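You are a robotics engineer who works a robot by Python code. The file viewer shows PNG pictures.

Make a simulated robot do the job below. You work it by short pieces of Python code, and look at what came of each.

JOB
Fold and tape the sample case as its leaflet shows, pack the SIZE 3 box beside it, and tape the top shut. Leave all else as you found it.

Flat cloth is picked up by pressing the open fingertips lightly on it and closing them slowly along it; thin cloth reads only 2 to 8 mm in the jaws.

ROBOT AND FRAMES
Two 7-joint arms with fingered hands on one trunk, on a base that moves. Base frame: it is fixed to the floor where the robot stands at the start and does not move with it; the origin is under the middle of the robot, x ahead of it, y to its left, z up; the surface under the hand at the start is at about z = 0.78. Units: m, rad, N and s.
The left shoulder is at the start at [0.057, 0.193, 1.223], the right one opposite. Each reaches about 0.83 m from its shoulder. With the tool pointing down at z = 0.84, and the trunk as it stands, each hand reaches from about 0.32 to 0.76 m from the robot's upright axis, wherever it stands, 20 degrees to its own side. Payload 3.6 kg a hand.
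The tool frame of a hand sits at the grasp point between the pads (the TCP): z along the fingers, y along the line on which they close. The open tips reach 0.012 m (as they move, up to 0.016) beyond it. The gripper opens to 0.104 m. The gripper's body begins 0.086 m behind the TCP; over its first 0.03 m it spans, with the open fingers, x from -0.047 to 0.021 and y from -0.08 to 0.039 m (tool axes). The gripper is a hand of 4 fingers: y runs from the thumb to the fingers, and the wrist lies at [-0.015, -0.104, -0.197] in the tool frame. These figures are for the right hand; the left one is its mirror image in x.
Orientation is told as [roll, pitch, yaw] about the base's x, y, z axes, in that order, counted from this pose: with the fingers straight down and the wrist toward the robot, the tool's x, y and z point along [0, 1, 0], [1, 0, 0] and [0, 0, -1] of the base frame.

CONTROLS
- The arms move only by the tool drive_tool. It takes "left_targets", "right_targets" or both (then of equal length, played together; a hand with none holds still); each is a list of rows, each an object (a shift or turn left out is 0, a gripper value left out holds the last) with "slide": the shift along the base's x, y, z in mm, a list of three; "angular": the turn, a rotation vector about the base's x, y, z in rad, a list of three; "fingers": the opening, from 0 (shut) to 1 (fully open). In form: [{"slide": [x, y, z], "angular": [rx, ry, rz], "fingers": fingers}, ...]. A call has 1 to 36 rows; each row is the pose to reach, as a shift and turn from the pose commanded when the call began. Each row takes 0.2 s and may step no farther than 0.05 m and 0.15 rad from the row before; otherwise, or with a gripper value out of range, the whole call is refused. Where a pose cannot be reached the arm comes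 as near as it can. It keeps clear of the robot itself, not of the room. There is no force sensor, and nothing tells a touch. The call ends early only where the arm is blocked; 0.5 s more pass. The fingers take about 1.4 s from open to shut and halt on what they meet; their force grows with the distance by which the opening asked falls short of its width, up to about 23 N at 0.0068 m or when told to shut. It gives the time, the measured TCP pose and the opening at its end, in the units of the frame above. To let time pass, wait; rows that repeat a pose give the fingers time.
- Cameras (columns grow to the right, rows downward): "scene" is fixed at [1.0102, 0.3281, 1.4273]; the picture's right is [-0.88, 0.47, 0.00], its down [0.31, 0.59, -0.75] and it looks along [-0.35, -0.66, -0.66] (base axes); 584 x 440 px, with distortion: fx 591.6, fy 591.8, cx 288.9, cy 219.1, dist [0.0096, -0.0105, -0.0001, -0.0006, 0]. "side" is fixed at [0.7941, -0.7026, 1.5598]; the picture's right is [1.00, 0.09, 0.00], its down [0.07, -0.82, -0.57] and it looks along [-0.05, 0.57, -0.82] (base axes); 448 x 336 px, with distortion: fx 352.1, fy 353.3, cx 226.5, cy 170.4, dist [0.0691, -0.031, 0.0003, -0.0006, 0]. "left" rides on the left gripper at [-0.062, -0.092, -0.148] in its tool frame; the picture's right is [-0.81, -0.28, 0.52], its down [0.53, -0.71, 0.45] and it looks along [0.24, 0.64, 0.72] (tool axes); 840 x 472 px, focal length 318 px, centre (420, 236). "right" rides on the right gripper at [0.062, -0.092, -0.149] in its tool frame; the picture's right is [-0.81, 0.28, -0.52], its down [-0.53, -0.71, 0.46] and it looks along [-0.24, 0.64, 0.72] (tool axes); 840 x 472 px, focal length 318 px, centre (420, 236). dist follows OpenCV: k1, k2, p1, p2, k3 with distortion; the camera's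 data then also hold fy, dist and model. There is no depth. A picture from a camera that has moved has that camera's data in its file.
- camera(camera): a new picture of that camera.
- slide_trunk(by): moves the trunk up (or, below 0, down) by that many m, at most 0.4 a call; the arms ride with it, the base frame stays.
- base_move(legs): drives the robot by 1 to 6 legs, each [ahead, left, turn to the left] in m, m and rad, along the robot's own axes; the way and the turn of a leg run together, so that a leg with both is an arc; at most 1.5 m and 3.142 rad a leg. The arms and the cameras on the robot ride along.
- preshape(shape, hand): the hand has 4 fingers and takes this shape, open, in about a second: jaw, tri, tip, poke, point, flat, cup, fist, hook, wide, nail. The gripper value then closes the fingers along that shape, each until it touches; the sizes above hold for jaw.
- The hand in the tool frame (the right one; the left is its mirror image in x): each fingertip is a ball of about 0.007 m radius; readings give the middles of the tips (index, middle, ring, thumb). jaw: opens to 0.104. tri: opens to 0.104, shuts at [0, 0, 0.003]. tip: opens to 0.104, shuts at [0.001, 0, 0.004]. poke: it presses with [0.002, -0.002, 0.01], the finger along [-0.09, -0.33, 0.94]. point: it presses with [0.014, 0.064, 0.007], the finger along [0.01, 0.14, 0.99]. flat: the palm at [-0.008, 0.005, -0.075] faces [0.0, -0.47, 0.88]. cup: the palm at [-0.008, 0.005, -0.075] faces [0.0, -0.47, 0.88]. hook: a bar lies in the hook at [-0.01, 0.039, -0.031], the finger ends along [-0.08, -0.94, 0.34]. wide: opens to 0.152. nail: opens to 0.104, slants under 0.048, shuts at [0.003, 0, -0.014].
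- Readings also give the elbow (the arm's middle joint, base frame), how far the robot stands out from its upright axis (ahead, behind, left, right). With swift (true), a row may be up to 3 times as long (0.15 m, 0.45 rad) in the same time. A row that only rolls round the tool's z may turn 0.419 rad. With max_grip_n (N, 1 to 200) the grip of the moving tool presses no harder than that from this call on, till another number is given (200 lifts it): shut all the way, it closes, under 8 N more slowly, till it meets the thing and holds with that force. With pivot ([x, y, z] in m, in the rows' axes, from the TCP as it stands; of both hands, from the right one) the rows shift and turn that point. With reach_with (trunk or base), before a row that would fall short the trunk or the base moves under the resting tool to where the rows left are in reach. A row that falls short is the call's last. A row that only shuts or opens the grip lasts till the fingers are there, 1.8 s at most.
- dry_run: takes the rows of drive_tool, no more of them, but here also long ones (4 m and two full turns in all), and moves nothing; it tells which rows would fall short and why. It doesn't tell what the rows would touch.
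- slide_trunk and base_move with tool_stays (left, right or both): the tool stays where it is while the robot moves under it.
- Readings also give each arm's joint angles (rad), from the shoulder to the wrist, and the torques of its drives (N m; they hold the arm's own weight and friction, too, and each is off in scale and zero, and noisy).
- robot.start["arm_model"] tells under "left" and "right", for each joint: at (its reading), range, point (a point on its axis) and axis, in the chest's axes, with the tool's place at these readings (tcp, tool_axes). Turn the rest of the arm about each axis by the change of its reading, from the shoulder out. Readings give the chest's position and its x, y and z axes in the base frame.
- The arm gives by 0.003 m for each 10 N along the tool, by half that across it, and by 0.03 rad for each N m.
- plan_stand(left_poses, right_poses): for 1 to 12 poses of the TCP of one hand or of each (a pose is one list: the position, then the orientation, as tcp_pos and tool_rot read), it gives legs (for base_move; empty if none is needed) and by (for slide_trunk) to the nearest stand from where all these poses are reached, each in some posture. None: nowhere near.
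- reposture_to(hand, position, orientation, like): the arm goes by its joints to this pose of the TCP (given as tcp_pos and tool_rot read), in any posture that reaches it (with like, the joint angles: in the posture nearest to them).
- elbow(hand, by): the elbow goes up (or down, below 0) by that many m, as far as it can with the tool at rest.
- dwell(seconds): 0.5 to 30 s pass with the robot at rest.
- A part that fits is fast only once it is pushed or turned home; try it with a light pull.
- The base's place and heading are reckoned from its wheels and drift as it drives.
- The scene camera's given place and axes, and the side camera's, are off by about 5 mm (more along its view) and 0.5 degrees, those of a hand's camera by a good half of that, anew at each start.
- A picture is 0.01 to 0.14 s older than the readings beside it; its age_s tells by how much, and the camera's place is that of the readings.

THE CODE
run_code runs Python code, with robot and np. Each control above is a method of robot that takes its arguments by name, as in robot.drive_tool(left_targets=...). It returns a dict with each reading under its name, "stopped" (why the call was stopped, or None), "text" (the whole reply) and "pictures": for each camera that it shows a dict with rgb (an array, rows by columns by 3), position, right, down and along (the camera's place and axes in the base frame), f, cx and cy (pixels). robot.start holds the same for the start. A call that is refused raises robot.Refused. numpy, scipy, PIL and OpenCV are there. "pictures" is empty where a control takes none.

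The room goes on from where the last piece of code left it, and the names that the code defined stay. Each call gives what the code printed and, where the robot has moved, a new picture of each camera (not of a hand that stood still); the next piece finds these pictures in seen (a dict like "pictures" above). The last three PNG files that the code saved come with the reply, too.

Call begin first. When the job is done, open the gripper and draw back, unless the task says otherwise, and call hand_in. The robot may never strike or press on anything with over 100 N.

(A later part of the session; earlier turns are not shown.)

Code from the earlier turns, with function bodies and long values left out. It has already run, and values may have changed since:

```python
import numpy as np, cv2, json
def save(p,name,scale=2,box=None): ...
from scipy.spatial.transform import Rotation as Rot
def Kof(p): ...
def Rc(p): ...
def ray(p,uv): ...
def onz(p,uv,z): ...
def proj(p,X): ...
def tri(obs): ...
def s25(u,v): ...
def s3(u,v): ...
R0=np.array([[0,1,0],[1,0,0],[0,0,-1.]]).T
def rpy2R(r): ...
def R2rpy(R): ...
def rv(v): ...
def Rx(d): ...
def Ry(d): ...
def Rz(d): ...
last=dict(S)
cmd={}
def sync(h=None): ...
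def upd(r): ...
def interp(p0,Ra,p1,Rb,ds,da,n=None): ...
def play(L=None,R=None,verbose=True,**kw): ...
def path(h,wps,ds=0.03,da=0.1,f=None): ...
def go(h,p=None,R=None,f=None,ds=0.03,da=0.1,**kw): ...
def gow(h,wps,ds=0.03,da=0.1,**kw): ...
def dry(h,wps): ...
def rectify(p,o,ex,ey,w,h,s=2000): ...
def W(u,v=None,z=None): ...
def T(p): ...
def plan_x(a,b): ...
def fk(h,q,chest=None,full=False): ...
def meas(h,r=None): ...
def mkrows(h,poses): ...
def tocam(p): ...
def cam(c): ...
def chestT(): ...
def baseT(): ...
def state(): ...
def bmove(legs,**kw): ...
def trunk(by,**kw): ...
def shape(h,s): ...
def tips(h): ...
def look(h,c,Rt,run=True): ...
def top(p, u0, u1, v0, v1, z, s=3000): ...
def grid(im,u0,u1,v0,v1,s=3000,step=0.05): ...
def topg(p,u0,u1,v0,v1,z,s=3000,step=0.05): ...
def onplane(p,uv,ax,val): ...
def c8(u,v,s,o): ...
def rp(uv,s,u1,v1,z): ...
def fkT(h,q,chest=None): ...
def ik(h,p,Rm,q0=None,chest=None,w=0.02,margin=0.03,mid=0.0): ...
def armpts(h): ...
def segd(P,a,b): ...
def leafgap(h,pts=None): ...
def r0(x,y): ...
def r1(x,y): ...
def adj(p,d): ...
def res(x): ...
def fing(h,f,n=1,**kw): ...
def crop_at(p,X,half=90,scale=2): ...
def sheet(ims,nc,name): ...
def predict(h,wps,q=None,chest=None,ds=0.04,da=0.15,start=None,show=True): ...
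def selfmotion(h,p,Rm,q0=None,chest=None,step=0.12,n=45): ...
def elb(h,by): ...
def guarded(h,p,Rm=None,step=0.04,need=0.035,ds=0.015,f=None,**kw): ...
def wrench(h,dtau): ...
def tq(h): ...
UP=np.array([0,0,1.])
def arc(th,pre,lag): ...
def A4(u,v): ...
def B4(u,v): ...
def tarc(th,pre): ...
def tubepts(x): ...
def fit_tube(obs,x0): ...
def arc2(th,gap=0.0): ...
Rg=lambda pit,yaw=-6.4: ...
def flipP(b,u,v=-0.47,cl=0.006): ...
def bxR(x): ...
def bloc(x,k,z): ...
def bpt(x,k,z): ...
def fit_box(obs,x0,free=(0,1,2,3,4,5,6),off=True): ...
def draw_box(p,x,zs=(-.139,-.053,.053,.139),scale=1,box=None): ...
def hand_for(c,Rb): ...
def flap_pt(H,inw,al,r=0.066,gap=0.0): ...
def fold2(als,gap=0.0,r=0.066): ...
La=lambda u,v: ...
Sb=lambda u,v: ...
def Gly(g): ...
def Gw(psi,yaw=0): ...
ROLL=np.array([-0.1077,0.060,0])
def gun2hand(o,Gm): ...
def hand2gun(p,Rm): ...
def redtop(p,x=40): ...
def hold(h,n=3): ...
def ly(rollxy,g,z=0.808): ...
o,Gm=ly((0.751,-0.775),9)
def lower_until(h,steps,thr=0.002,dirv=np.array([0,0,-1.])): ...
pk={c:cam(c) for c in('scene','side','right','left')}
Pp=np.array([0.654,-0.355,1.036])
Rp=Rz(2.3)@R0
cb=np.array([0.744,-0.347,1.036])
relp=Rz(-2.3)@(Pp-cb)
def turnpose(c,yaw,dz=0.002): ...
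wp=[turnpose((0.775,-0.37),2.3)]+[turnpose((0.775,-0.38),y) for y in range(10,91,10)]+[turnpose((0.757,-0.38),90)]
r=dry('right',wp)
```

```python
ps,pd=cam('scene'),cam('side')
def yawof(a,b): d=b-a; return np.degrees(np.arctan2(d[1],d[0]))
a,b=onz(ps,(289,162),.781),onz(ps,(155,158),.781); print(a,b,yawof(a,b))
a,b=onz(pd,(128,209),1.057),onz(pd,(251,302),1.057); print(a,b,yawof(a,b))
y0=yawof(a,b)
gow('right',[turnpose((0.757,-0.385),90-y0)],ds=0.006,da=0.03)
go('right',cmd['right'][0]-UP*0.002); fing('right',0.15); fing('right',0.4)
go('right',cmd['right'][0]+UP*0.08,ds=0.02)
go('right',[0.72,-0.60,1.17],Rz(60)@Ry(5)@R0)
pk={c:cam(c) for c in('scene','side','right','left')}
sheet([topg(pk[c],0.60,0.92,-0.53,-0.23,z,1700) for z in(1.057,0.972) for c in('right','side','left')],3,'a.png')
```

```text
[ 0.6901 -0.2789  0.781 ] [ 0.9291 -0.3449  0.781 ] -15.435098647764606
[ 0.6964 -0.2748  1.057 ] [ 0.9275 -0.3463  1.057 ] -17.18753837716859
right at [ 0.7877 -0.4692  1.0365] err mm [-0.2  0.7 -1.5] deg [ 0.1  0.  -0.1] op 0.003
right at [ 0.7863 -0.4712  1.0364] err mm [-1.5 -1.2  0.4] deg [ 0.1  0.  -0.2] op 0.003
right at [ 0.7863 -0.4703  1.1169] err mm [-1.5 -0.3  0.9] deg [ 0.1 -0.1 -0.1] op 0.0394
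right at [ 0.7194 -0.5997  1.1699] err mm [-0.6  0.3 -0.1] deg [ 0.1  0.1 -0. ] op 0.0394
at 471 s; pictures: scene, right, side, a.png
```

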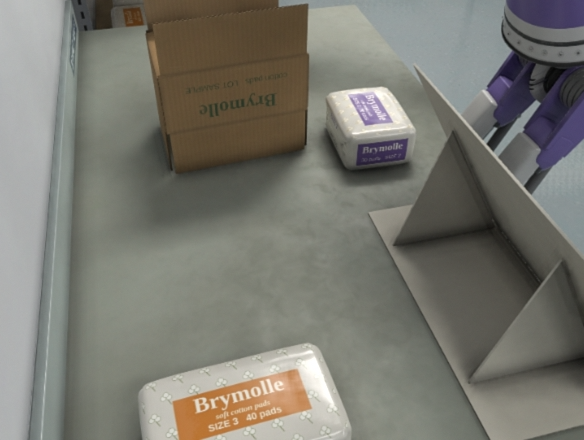

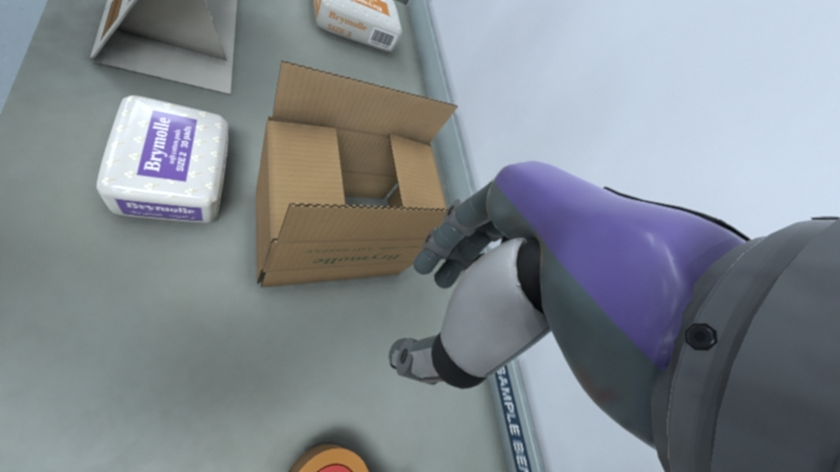

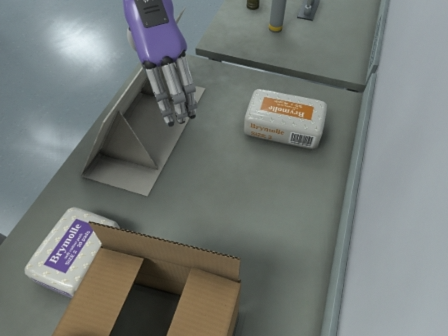

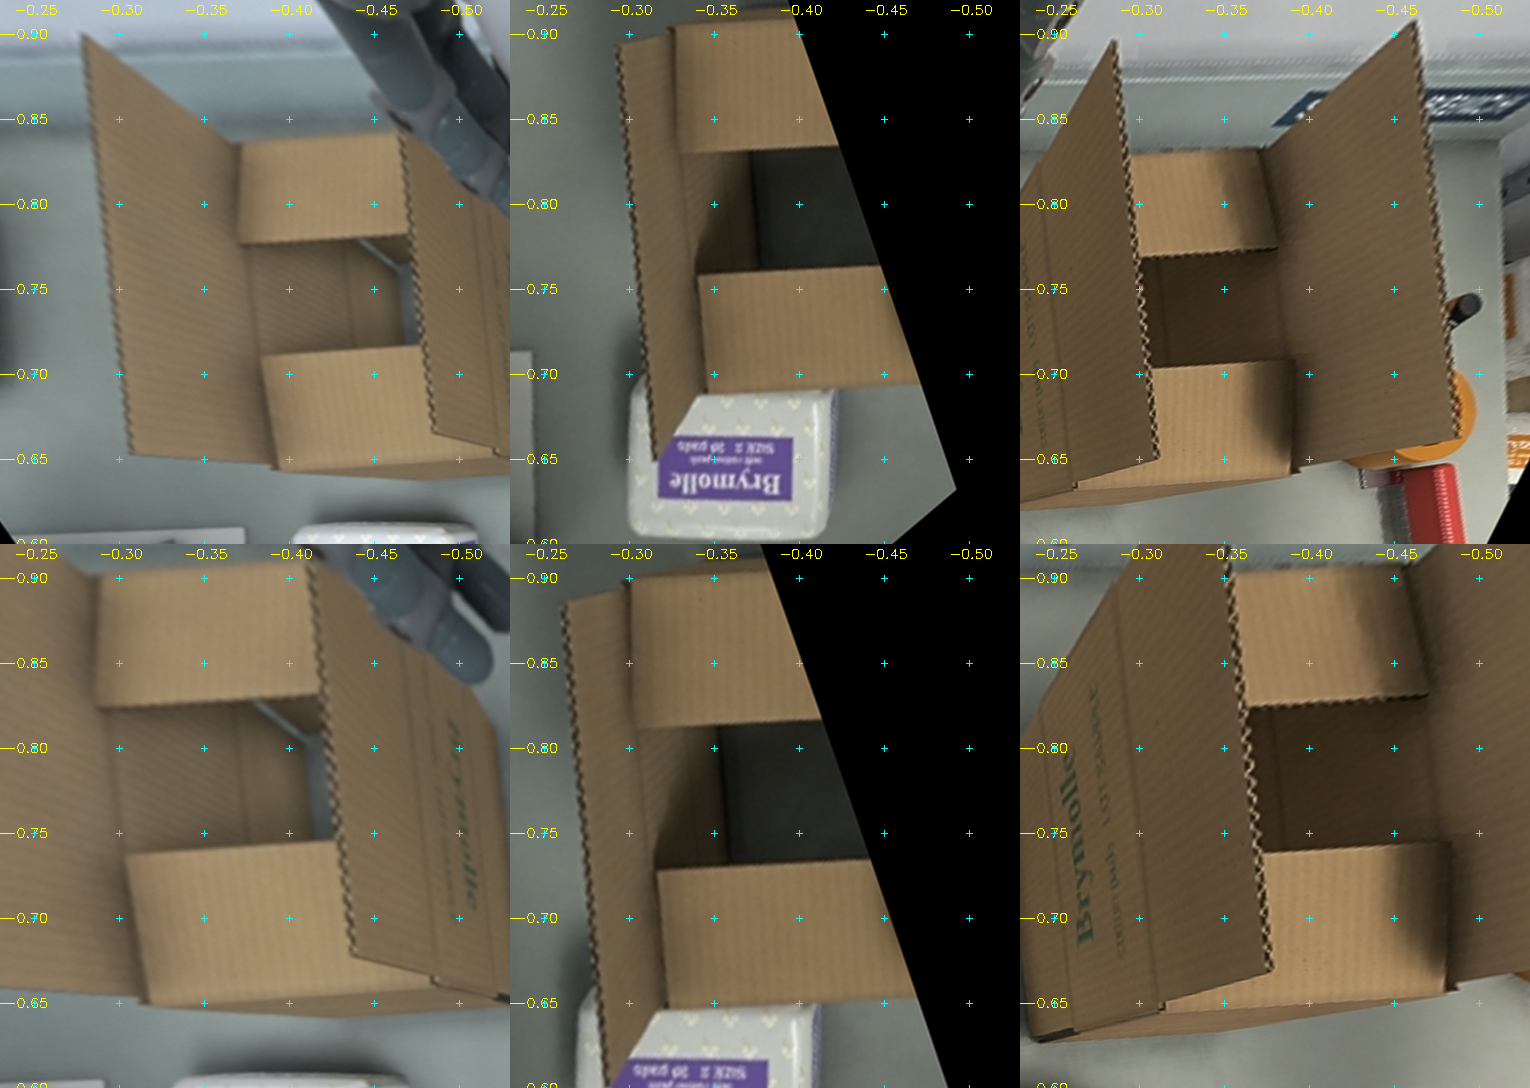

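```python
shape('left','flat'); shape('right','flat')
play(L=[(*cmd['left'],0.5)]*3,R=[(*cmd['right'],0.5)]*3,verbose=False)
tl_=np.array(last['left_fingertips'])[1]; tr_=np.array(last['right_fingertips'])[1]
def majors(c,yaw,al,gap=0.0,r=0.062,zh=0.973,pit=22):
    s=Rz(yaw)@np.array([0,1.,0]); c=np.array([c[0],c[1],zh])
    Ra,Rb=Rz(-72+yaw)@Ry(pit)@R0,Rz(72+yaw)@Ry(pit)@R0
    return (flap_pt(c+s*0.088,-s,al,r,gap)-Ra@tl_,Ra),(flap_pt(c-s*0.088,s,al,r,gap)-Rb@tr_,Rb)
def both(seq,**kw): return play(L=[a for a,b in seq],R=[b for a,b in seq],verbose=False,**kw)
c0_=(0.779,-0.386); c1_=(0.757,-0.385)
a,b=majors(c0_,5.9,0,0.04); a2,b2=majors(c0_,5.9,0,0.012)
wl=[(a[0]+UP*0.05,a[1]),a2]; wr=[(b[0]+UP*0.05,b[1]),b2]
e1,e2_=majors(c1_,-10,90)
predict('left',wl+[e1]); predict('right',wr+[e2_])
gow('left',wl); gow('right',wr)
both([majors(c0_,5.9,0,0.005)]+[majors(c0_,5.9,al) for al in(0,5,10,15,18)])
both([majors(np.array(c0_)+(np.array(c1_)-c0_)*t,5.9-15.9*t,18) for t in np.linspace(0,1,9)[1:]])
print(leafgap('left'))
```

```text
left [ 0.712  -0.1574  1.1066] err 0.000 q [ 2.34  0.85 -1.91  1.42  1.99 -1.37 -0.65] el [ 0.45 -0.01  1.32] wr [ 0.72 -0.13  1.33] leaf [0.226 0.217 0.123 0.222]
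left [ 0.7149 -0.1853  1.0566] err 0.000 q [ 2.26  0.81 -1.94  1.47  1.95 -1.25 -0.58] el [ 0.47 -0.02  1.3 ] wr [ 0.72 -0.16  1.28] leaf [0.207 0.188 0.121 0.184]
left [ 0.7359 -0.2561  1.0036] err 0.000 q [ 2.12  0.6  -1.91  1.34  1.96 -1.19 -0.79] el [ 0.51 -0.07  1.28] wr [ 0.75 -0.23  1.23] leaf [0.171 0.157 0.139 0.177]
right [ 0.7603 -0.623   1.1062] err 0.000 q [ 2.01  0.6  -1.38  1.13  1.72 -1.62 -0.8 ] el [ 0.51 -0.77  1.26] wr [ 0.77 -0.65  1.33] leaf [0.55  0.575 0.48  0.556]
right [ 0.7575 -0.5951  1.0562] err 0.000 q [ 1.93  0.59 -1.41  1.21  1.68 -1.52 -0.74] el [ 0.52 -0.76  1.24] wr [ 0.77 -0.62  1.28] leaf [0.549 0.531 0.467 0.512]
right [ 0.6934 -0.4985  1.0032] err 0.000 q [ 1.85  0.57 -1.48  1.59  1.51 -1.35 -0.07] el [ 0.52 -0.76  1.22] wr [ 0.7  -0.53  1.22] leaf [0.546 0.405 0.355 0.374]
left at [ 0.7159 -0.1863  1.058 ] err mm [ 1.  -1.   1.4] deg [ 0.2  0.  -0.1] op 0.0
right at [ 0.7568 -0.5954  1.0553] err mm [-0.7 -0.3 -0.9] deg [ 0.   0.1 -0.1] op 0.0962
[0.187 0.182 0.159 0.2  ]
at 486 s; pictures: scene, right, left, side
```

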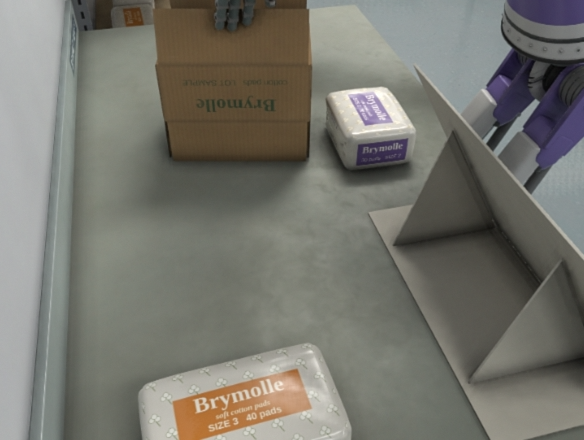

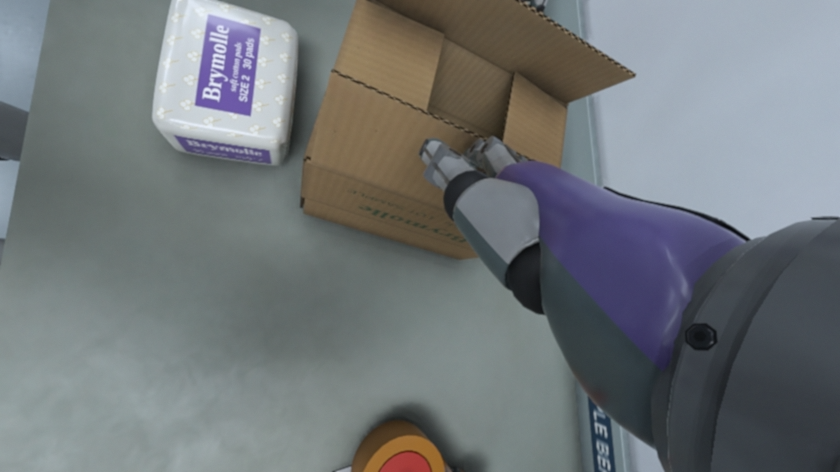

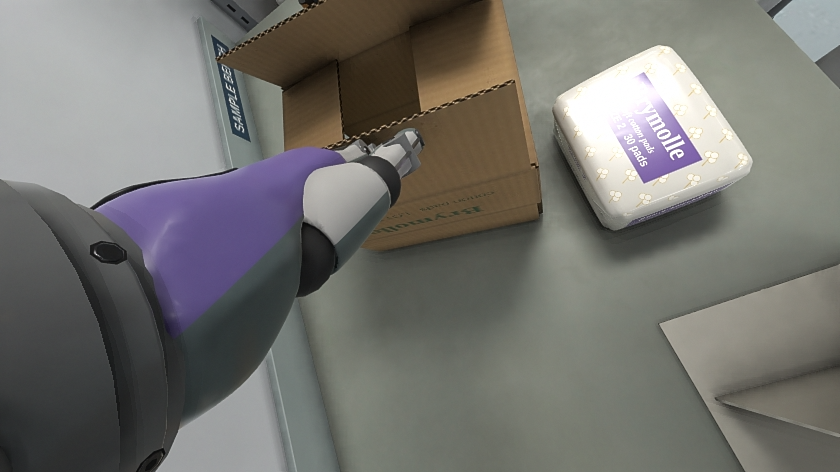

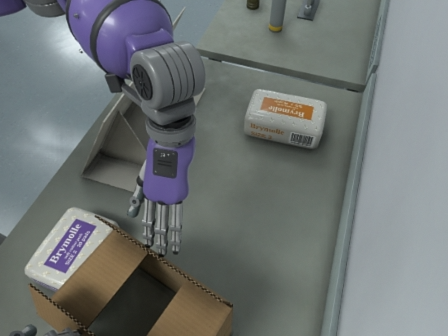

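```python
both([majors(c1_,-10,al) for al in range(24,85,6)])
tL,tR=tq('left'),tq('right')
for al in(87,90,93,96):
    both([majors(c1_,-10,al)]*2); print(al,tips('left')[1],tips('right')[1],wrench('left',tq('left')-tL).round(1),wrench('right',tq('right')-tR).round(1))
pk={c:cam(c) for c in('scene','side','right','left')}
sheet([topg(pk[c],0.60,0.92,-0.53,-0.23,z,1700) for z in(0.976,) for c in('scene','side','left')],3,'a.png')
```

```text
STOP stopped in row 7 (right hand): the arm was blocked; the commanded pose is now the measured one []
Traceback (most recent call last):
  File "code75", line 5, in <module>
    both([majors(c1_,-10,al)]*2); print(al,tips('left')[1],tips('right')[1],wrench('left',tq('left')-tL).round(1),wrench('right',tq('right')-tR).round(1))
    ~~~~^^^^^^^^^^^^^^^^^^^^^^^^
  File "code74", line 9, in both
    def both(seq,**kw): return play(L=[a for a,b in seq],R=[b for a,b in seq],verbose=False,**kw)
                               ~~~~^^^^^^^^^^^^^^^^^^^^^^^^^^^^^^^^^^^^^^^^^^^^^^^^^^^^^^^^^^^^^^
  File "code4", line 16, in play
    r=upd(robot.drive_tool(**a,**kw))
          ~~~~~~~~~~~~~~~~^^^^^^^^^^
Refused: row 1 steps farther than a row can; nothing moved
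at 488 s; pictures: scene, right, left, side
```

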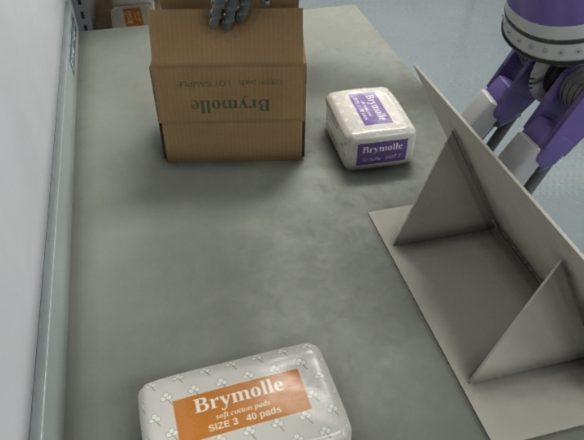

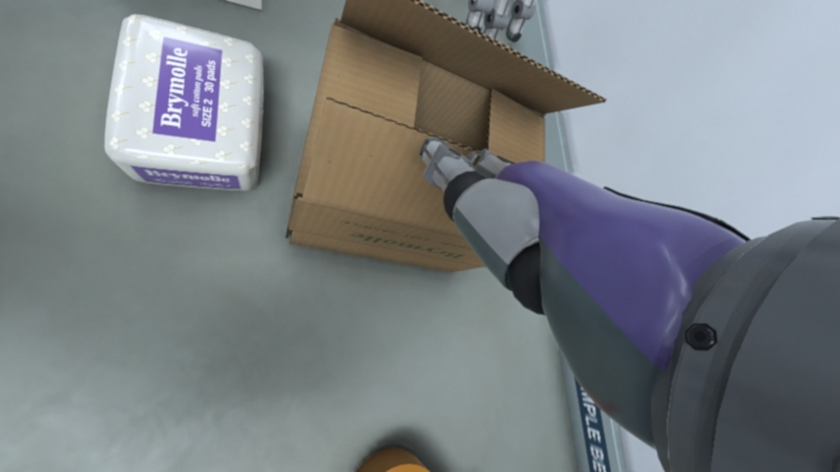

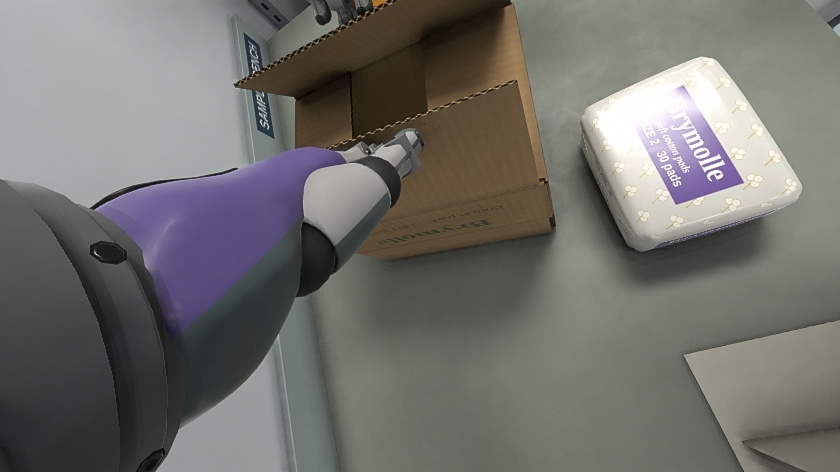

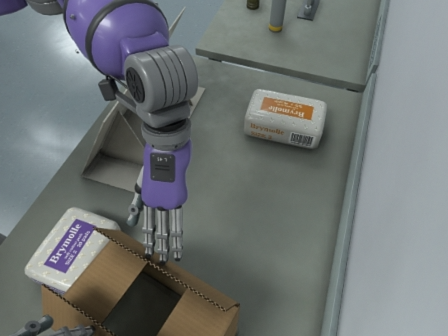

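```python
print(last['text'][:400]); state(); print(tips('left'),tips('right'),last['left_fingertips'],last['right_fingertips'])
pk={c:cam(c) for c in('scene','side','right','left')}
sheet([topg(pk[c],0.60,0.92,-0.53,-0.23,z,1700) for z in(0.972,) for c in('right','side','left')],3,'a.png')
ps=pk['scene']; a,b=onz(ps,(304,158),.781),onz(ps,(167,162),.781); print(a,b,yawof(a,b))
```

```text
t: 487.8
left_tcp_pos: [0.6718, -0.393, 1.051]
left_tool_rot: [0.03, 0.339, -1.594]
left_opening: 0.0
left_shape: flat
left_fingertips: [[-0.0117, 0.0964, -0.0243], [0.0105, 0.1038, -0.0166], [0.0318, 0.0977, -0.0239], [-0.0405, 0.0556, -0.0462]]
left_joint angles: [2.135, 0.693, -1.822, 1.293, 1.958, -1.265, -0.822]
left_joint torques: [14.65, -15.03, 8.57, 3.59, 4.08, 1.28, -0.22]
left_elbow: [0
left [ 0.7481 -0.2149  1.051 ] [  1.7  19.4 -77. ] op 0.0 flat q [ 2.13  0.69 -1.82  1.29  1.96 -1.26 -0.82] el [ 0.49 -0.05  1.29]
right [ 0.6943 -0.5321  1.052 ] [-1.1 17.7 58.2] op 0.0961 flat q [ 1.87  0.7  -1.4   1.67  1.54 -1.37 -0.06] el [ 0.5  -0.79  1.23]
t 487.8 base [ 0.1915 -0.4217  0.0026] chest [ 0.2205 -0.4187  1.249 ] bow 20.7 trunk [-0.47, 0.066]
[[ 0.7581 -0.314   1.0415]
 [ 0.781  -0.3135  1.0324]
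 [ 0.8009 -0.3058  1.0419]
 [ 0.7224 -0.29    1.0749]] [[ 0.7367 -0.4424  1.0456]
 [ 0.7592 -0.4511  1.0357]
 [ 0.7749 -0.4641  1.0463]
 [ 0.6944 -0.4526  1.0795]] [[-0.0117, 0.0964, -0.0243], [0.0105, 0.1038, -0.0166], [0.0318, 0.0977, -0.0239], [-0.0405, 0.0556, -0.0462]] [[0.0108, 0.0958, -0.0241], [-0.0127, 0.1031, -0.0155], [-0.0331, 0.0972, -0.0244], [0.0409, 0.056, -0.0476]]
[ 0.6602 -0.285   0.781 ] [ 0.9084 -0.3276  0.781 ] -9.72295104712931
at 488 s; pictures: a.png
```

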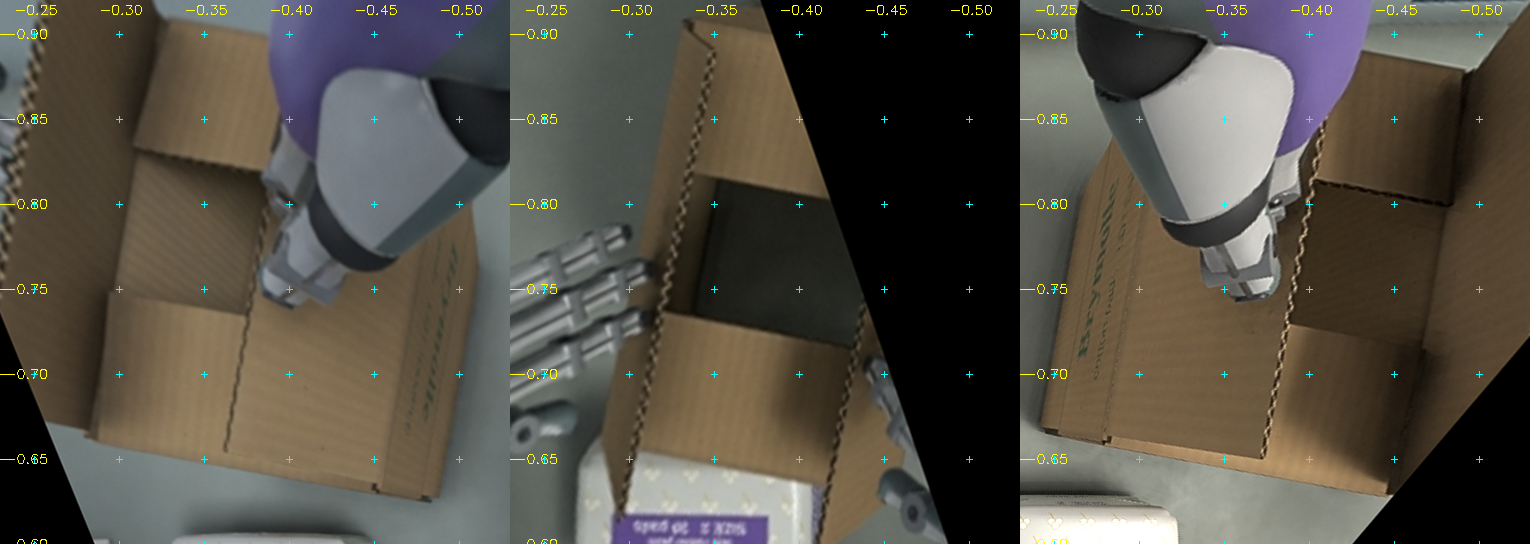

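```python
c1_=(0.770,-0.393)
a,b=majors(c1_,-10,22)
play(L=path('left',[a],0.01,0.03),R=path('right',[b],0.01,0.03))
both([majors(c1_,-10,al) for al in(15,8,0)]+[majors(c1_,-10,0,g) for g in(0.015,0.03)])
a,b=majors(c1_,-10,0,0.04)
play(L=path('left',[([0.72,-0.21,1.14],Rz(-75)@Ry(10)@R0)],0.02),R=path('right',[([0.70,-0.56,1.14],Rz(60)@Ry(10)@R0)],0.02))
pk={c:cam(c) for c in('scene','side','right','left')}
save(pk['left'],'a.png',3,(280,0,620,300))
```

```text
left at [ 0.7562 -0.2224  1.057 ] err mm [-0.9 -4.7  1.5] deg [ 0.4  0.2 -0.4] op 0.0
right at [ 0.6968 -0.5508  1.0568] err mm [-1.4  2.   1.7] deg [-0.1  0.3  0.5] op 0.0961
left at [ 0.7174 -0.22    1.1414] err mm [ -2.6 -10.    1.4] deg [ 0.1  0.1 -1.6] op 0.0
right at [ 0.6988 -0.5536  1.1407] err mm [-1.2  6.4  0.7] deg [-0.5  0.5  2.2] op 0.0001
at 492 s; pictures: scene, right, left, side, a.png
```

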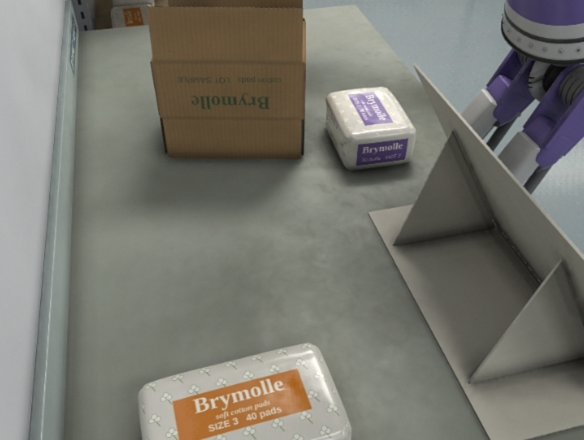

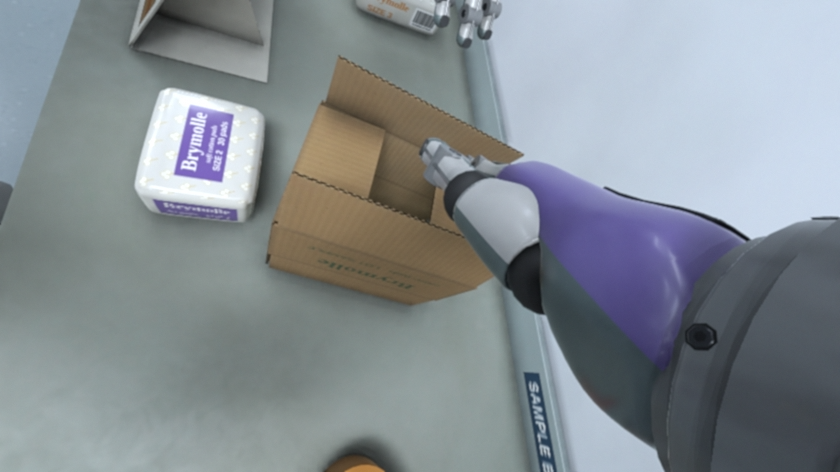

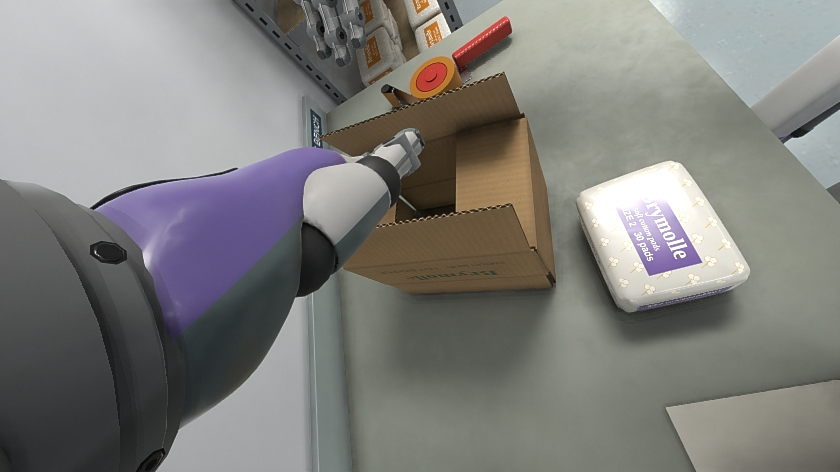

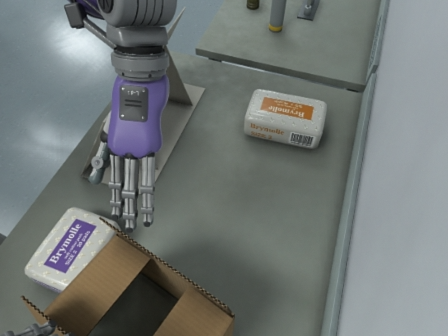

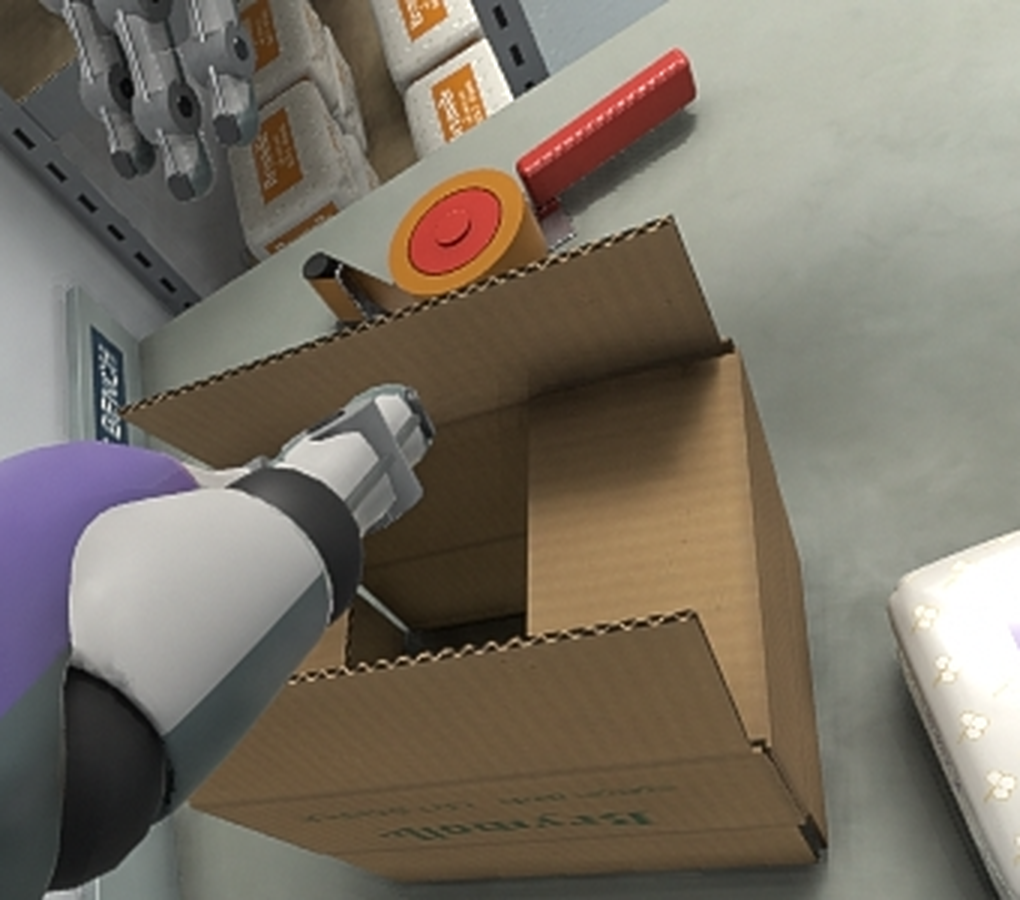

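```python
sync()
play(L=path('left',[([0.72,-0.20,1.17],Rz(-45)@R0)]),R=path('right',[([0.68,-0.62,1.16],Rz(35)@R0)]))
shape('left','wide'); shape('right','jaw')
pk={c:cam(c) for c in('scene','side','right','left')}
sheet([topg(pk[c],0.60,0.93,-0.53,-0.25,0.972,2600,0.02) for c in('right','left')],2,'a.png')
```

```text
left at [ 0.7214 -0.199   1.1687] err mm [ 1.4  1.  -1.3] deg [-0.  -0.1 -0.3] op 0.0
right at [ 0.6794 -0.6195  1.159 ] err mm [-0.6  0.5 -1. ] deg [-0.   0.3  0. ] op 0.0001
at 496 s; pictures: scene, right, left, side, a.png
```

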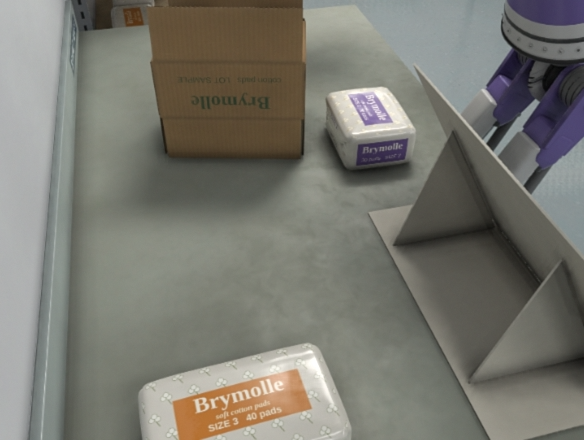

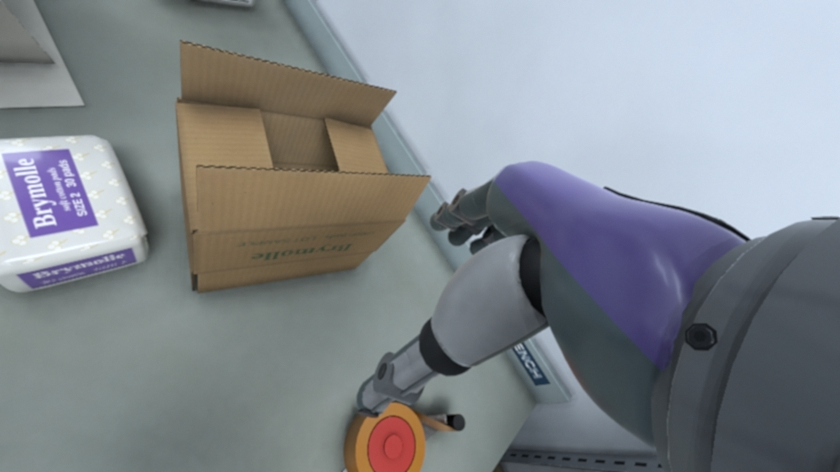

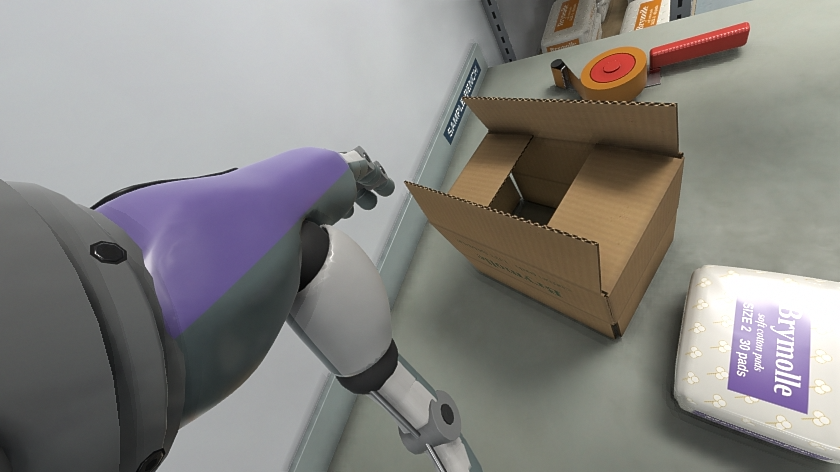

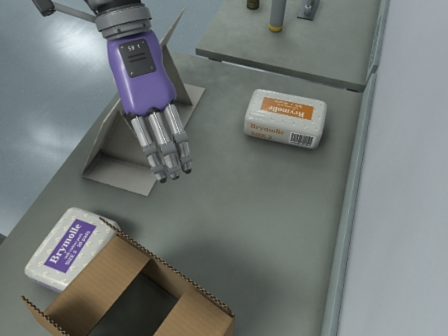

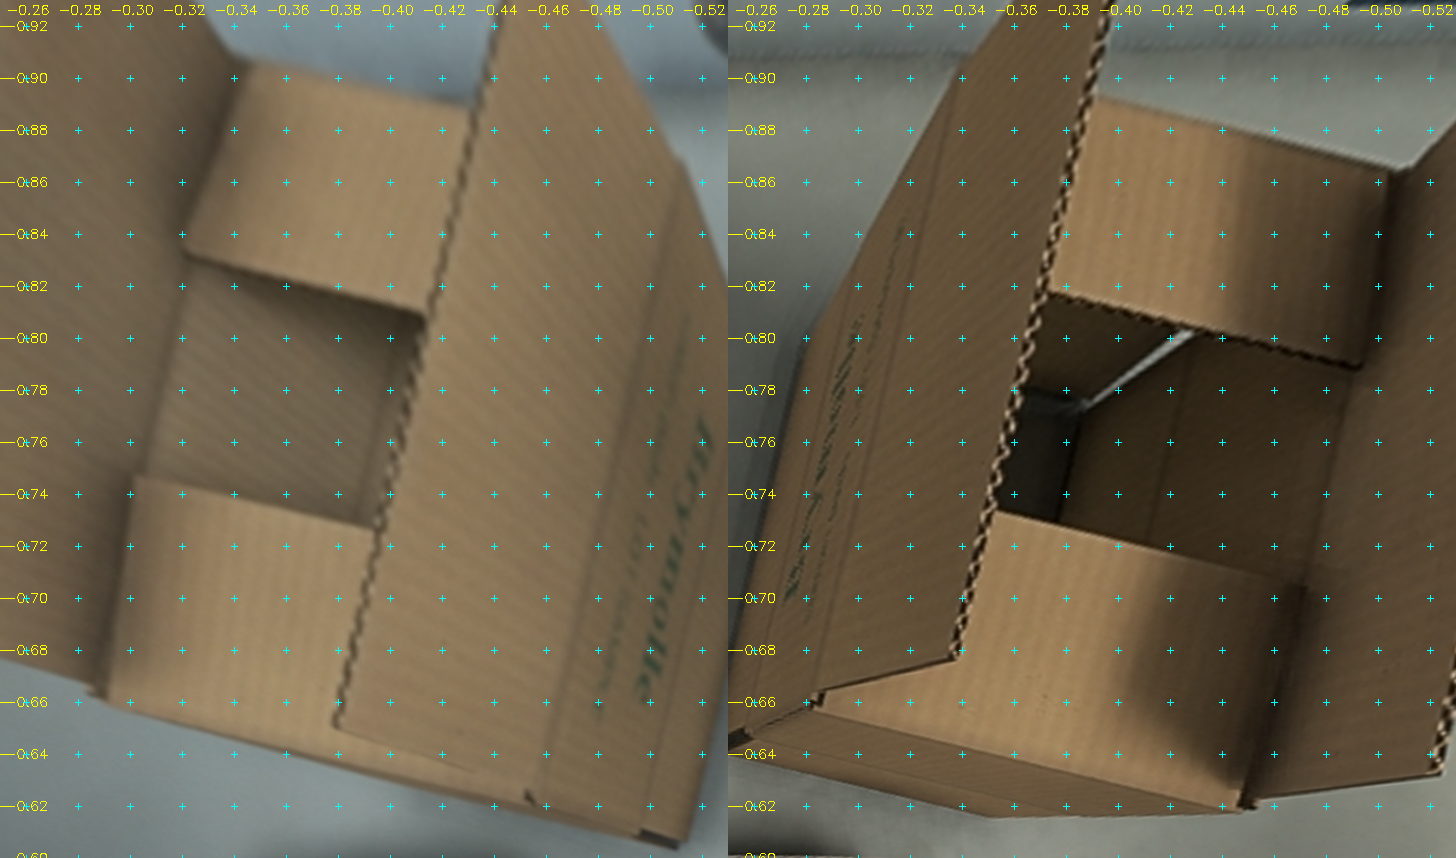

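```python
cb=np.array([0.763,-0.396,0.0]); yb=-13.0
RW=Rz(yb)@Rx(-8)@Ry(-1)@R0
gow('left',[(cb+[0,0.02,1.13],RW,0.95),(cb+[0,0,1.02],RW,0.95)],ds=0.02); tp=tips('left'); print(last['left_opening'],(tp-meas('left')[0])@Rz(yb))
def minor_angles():
    t=(tips('left')-cb-[0,0,0.970])@Rz(yb); out=[]
    for x,_,z in t:
        dx=0.127-abs(x); out.append(90+np.degrees(np.arctan2(-z,dx)+np.arcsin(0.009/np.hypot(dx,z))))
    return np.round(out)
go('left',cb+[0,0,0.975],RW,ds=0.01); t0=tq('left')
for z in [0.96,0.945,0.935,0.928,0.923]:
    play(L=path('left',[(cb+[0,0,z],RW)],0.006),verbose=False); print(z,minor_angles(),((meas('left')[0]-cmd['left'][0])*1000).round(1),wrench('left',tq('left')-t0).round(1))
    if minor_angles()[[1,3]].mean()>=134: break
```

```text
left at [ 0.7637 -0.3949  1.019 ] err mm [ 0.7  1.1 -1. ] deg [ 0.2 -0.2 -0.6] op 0.1453
0.1453 [[ 0.0776 -0.006   0.0132]
 [ 0.0796  0.0118  0.0089]
 [ 0.0797  0.0283  0.0107]
 [-0.0796  0.0021  0.0098]]
left at [ 0.7635 -0.3968  0.9742] err mm [ 0.5 -0.8 -0.8] deg [ 0.2 -0.2 -0.5] op 0.1453
0.96 [ 95. 100.  98.  99.] [1.6 0.6 1.9] [ 1.6 -0.2 -4.6]
0.945 [111. 115. 114. 115.] [ 1.  -0.9  2.9] [ 2.2 -1.  -7.8]
0.935 [119. 123. 122. 125.] [-0.4  0.   4.5] [ 1.2  0.  -8.2]
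0.928 [126. 130. 130. 128.] [3.4 1.1 5.8] [ 1.1 -0.7 -9.1]
0.923 [131. 134. 134. 134.] [ 1.3 -0.8  4.1] [ 0.9 -0.6 -9. ]
at 506 s; pictures: scene, left, side
```

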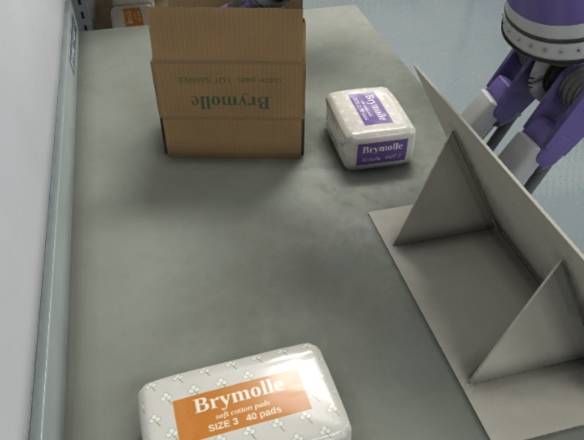

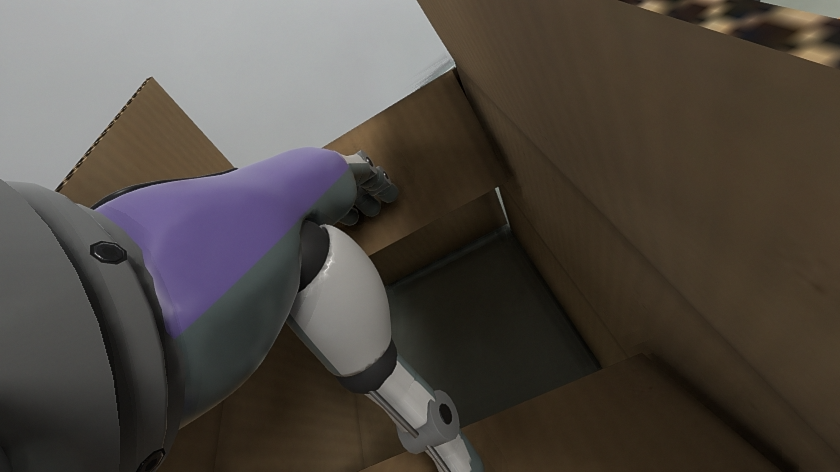

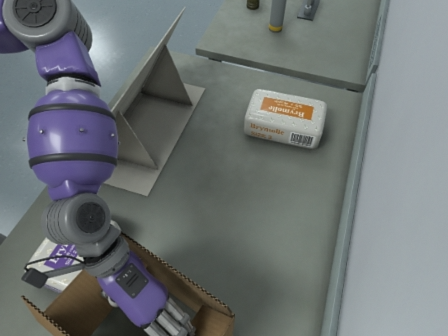

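```python
go('left',cb+[0,0,1.0],RW,ds=0.01); a=cam('left')
go('left',cb+[0,0.01,1.12],RW,ds=0.02)
b=cam('right'); c=cam('left')
save(a,'a.png',1.5); 
sheet([topg(x,0.60,0.93,-0.53,-0.25,0.972,2000,0.02) for x in(b,c,cam('side'))],3,'b.png')
```

```text
left at [ 0.7627 -0.3957  0.9984] err mm [-0.3  0.3 -1.6] deg [ 0.2 -0.3 -0.4] op 0.1451
left at [ 0.7625 -0.3851  1.1191] err mm [-0.5  0.9 -0.9] deg [ 0.2 -0.3 -0.4] op 0.1451
at 510 s; pictures: scene, left, side, a.png, b.png
```

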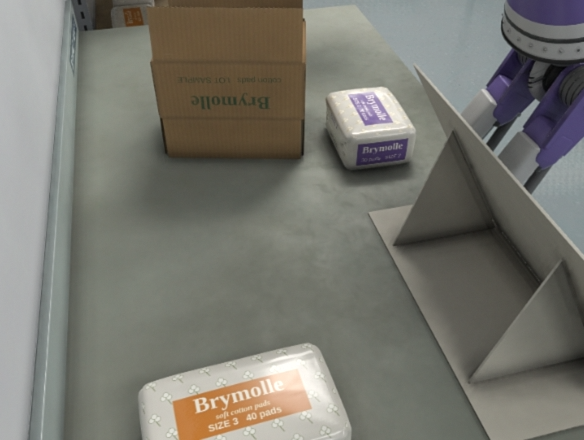

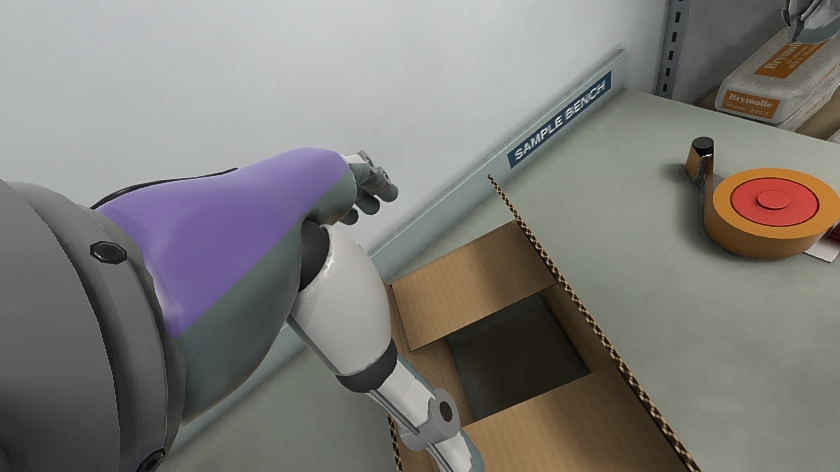

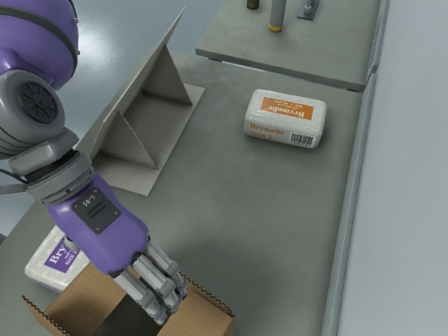

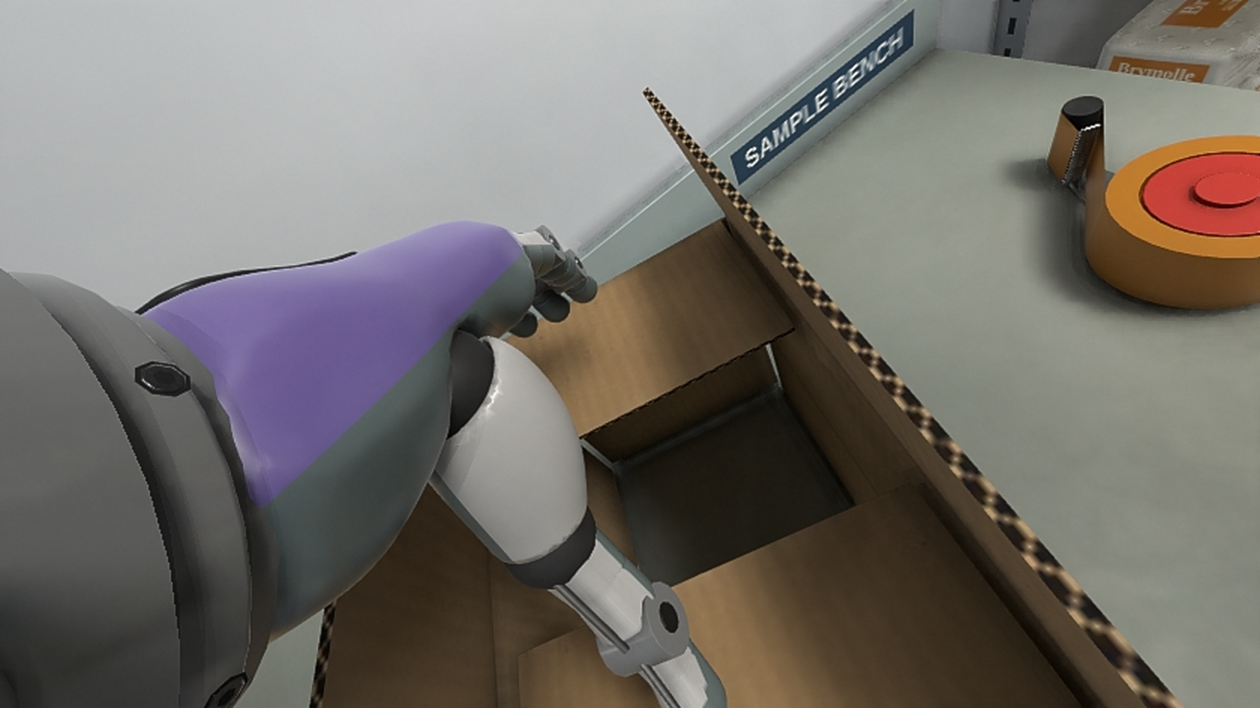

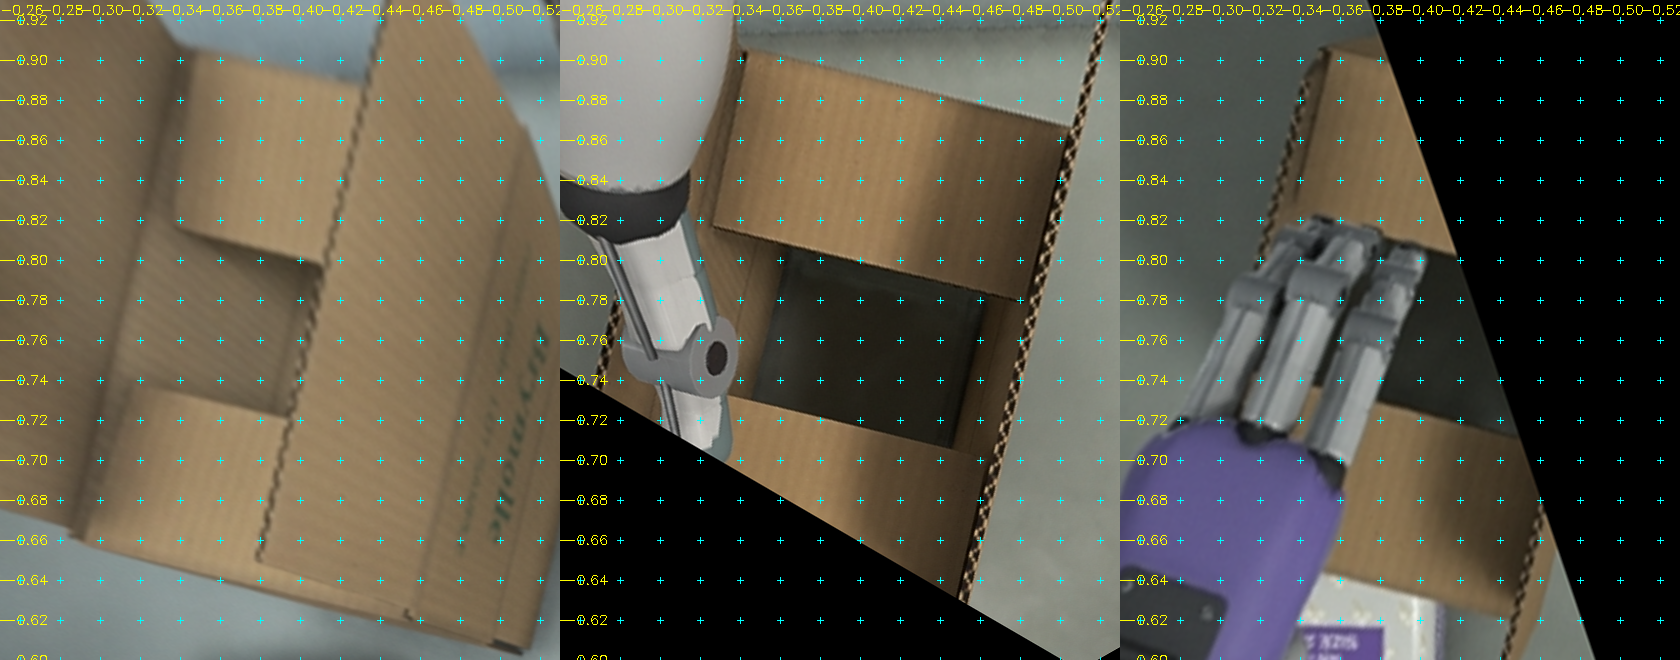

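```python
go('left',[0.73,-0.22,1.15],Rz(-60)@Ry(10)@R0)
shape('left','flat'); shape('right','flat')
play(L=[(*cmd['left'],0.5)]*3,R=[(*cmd['right'],0.5)]*3,verbose=False)
c1_=(0.763,-0.396)
a,b=majors(c1_,yb,5,0.04); a2,b2=majors(c1_,yb,8,0.008)
play(L=path('left',[(a[0]+UP*0.04,a[1])]),R=path('right',[(b[0]+UP*0.04,b[1])])); play(L=path('left',[a2],0.015),R=path('right',[b2],0.015))
def errs(h): return ((meas(h)[0]-cmd[h][0])*1000).round(1),round(float(np.degrees(np.linalg.norm(Rot.from_matrix(meas(h)[1]@cmd[h][1].T).as_rotvec()))),1)
for als in [(12,18,24),(30,35),(40,45),(52,60),(68,76),(82,87),(90,90),(93,93)]:
    r=both([majors(c1_,yb,al) for al in als]); eL,eR=errs('left'),errs('right'); print(als[-1],eL,eR,tips('left')[1,2],tips('right')[1,2])
    if r['stopped'] or max(eL[1],eR[1])>3.0: break
pk={c:cam(c) for c in('scene','side','right','left')}
```

```text
left at [ 0.73   -0.2177  1.1515] err mm [-0.   2.3  1.5] deg [-0.2 -0.1 -0.6] op 0.1451
left at [ 0.7726 -0.1613  1.1003] err mm [ 0.2  2.2 -0.3] deg [ 0.   0.2 -0.1] op 0.0962
right at [ 0.6688 -0.6091  1.0999] err mm [-1.1 -0.4 -0.3] deg [-0.2  0.1 -0.2] op 0.0002
left at [ 0.7654 -0.1968  1.0572] err mm [ 1.   1.  -1.2] deg [ 0.1  0.1 -0.1] op 0.0962
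right at [ 0.676  -0.5744  1.0567] err mm [-1.7 -0.  -1.3] deg [ 0.   0.  -0.3] op 0.0002
24 (array([ 1.1,  1.6, -0.4]), 0.2) (array([-1.9, -1.1,  0.4]), 0.5) 1.0316758733357625 1.0315796011076663
35 (array([ 1.7,  1.8, -0.6]), 0.3) (array([-1.6, -1.5,  1.3]), 0.8) 1.0271857514287652 1.0278725877856225
45 (array([ 2.2,  3.8, -0.7]), 0.4) (array([-1.9, -1.8,  0.5]), 0.8) 1.0197189308317967 1.0248577914333874
60 (array([1. , 2.5, 0.2]), 0.4) (array([ 0.1, -1.9,  1.7]), 1.0) 1.017641748175841 1.0152119176429928
76 (array([0.4, 1.1, 1.7]), 0.6) (array([-1.7, -0.7,  0.8]), 0.8) 1.0027158042648783 1.002073799614858
87 (array([-0.3, -0.5,  2. ]), 1.1) (array([-1.1,  0.5,  1.8]), 1.1) 0.9902612082576803 0.9900853219310297
90 (array([ 0.7, -1.2,  1.7]), 1.1) (array([-1.4,  2. ,  1.3]), 1.2) 0.9862179195623636 0.985660826927426
93 (array([-0.1, -2.6,  2.5]), 1.1) (array([-0.4,  2.5,  2.1]), 1.4) 0.9838179195623634 0.9829276447517149
at 529 s; pictures: scene, right, left, side
```

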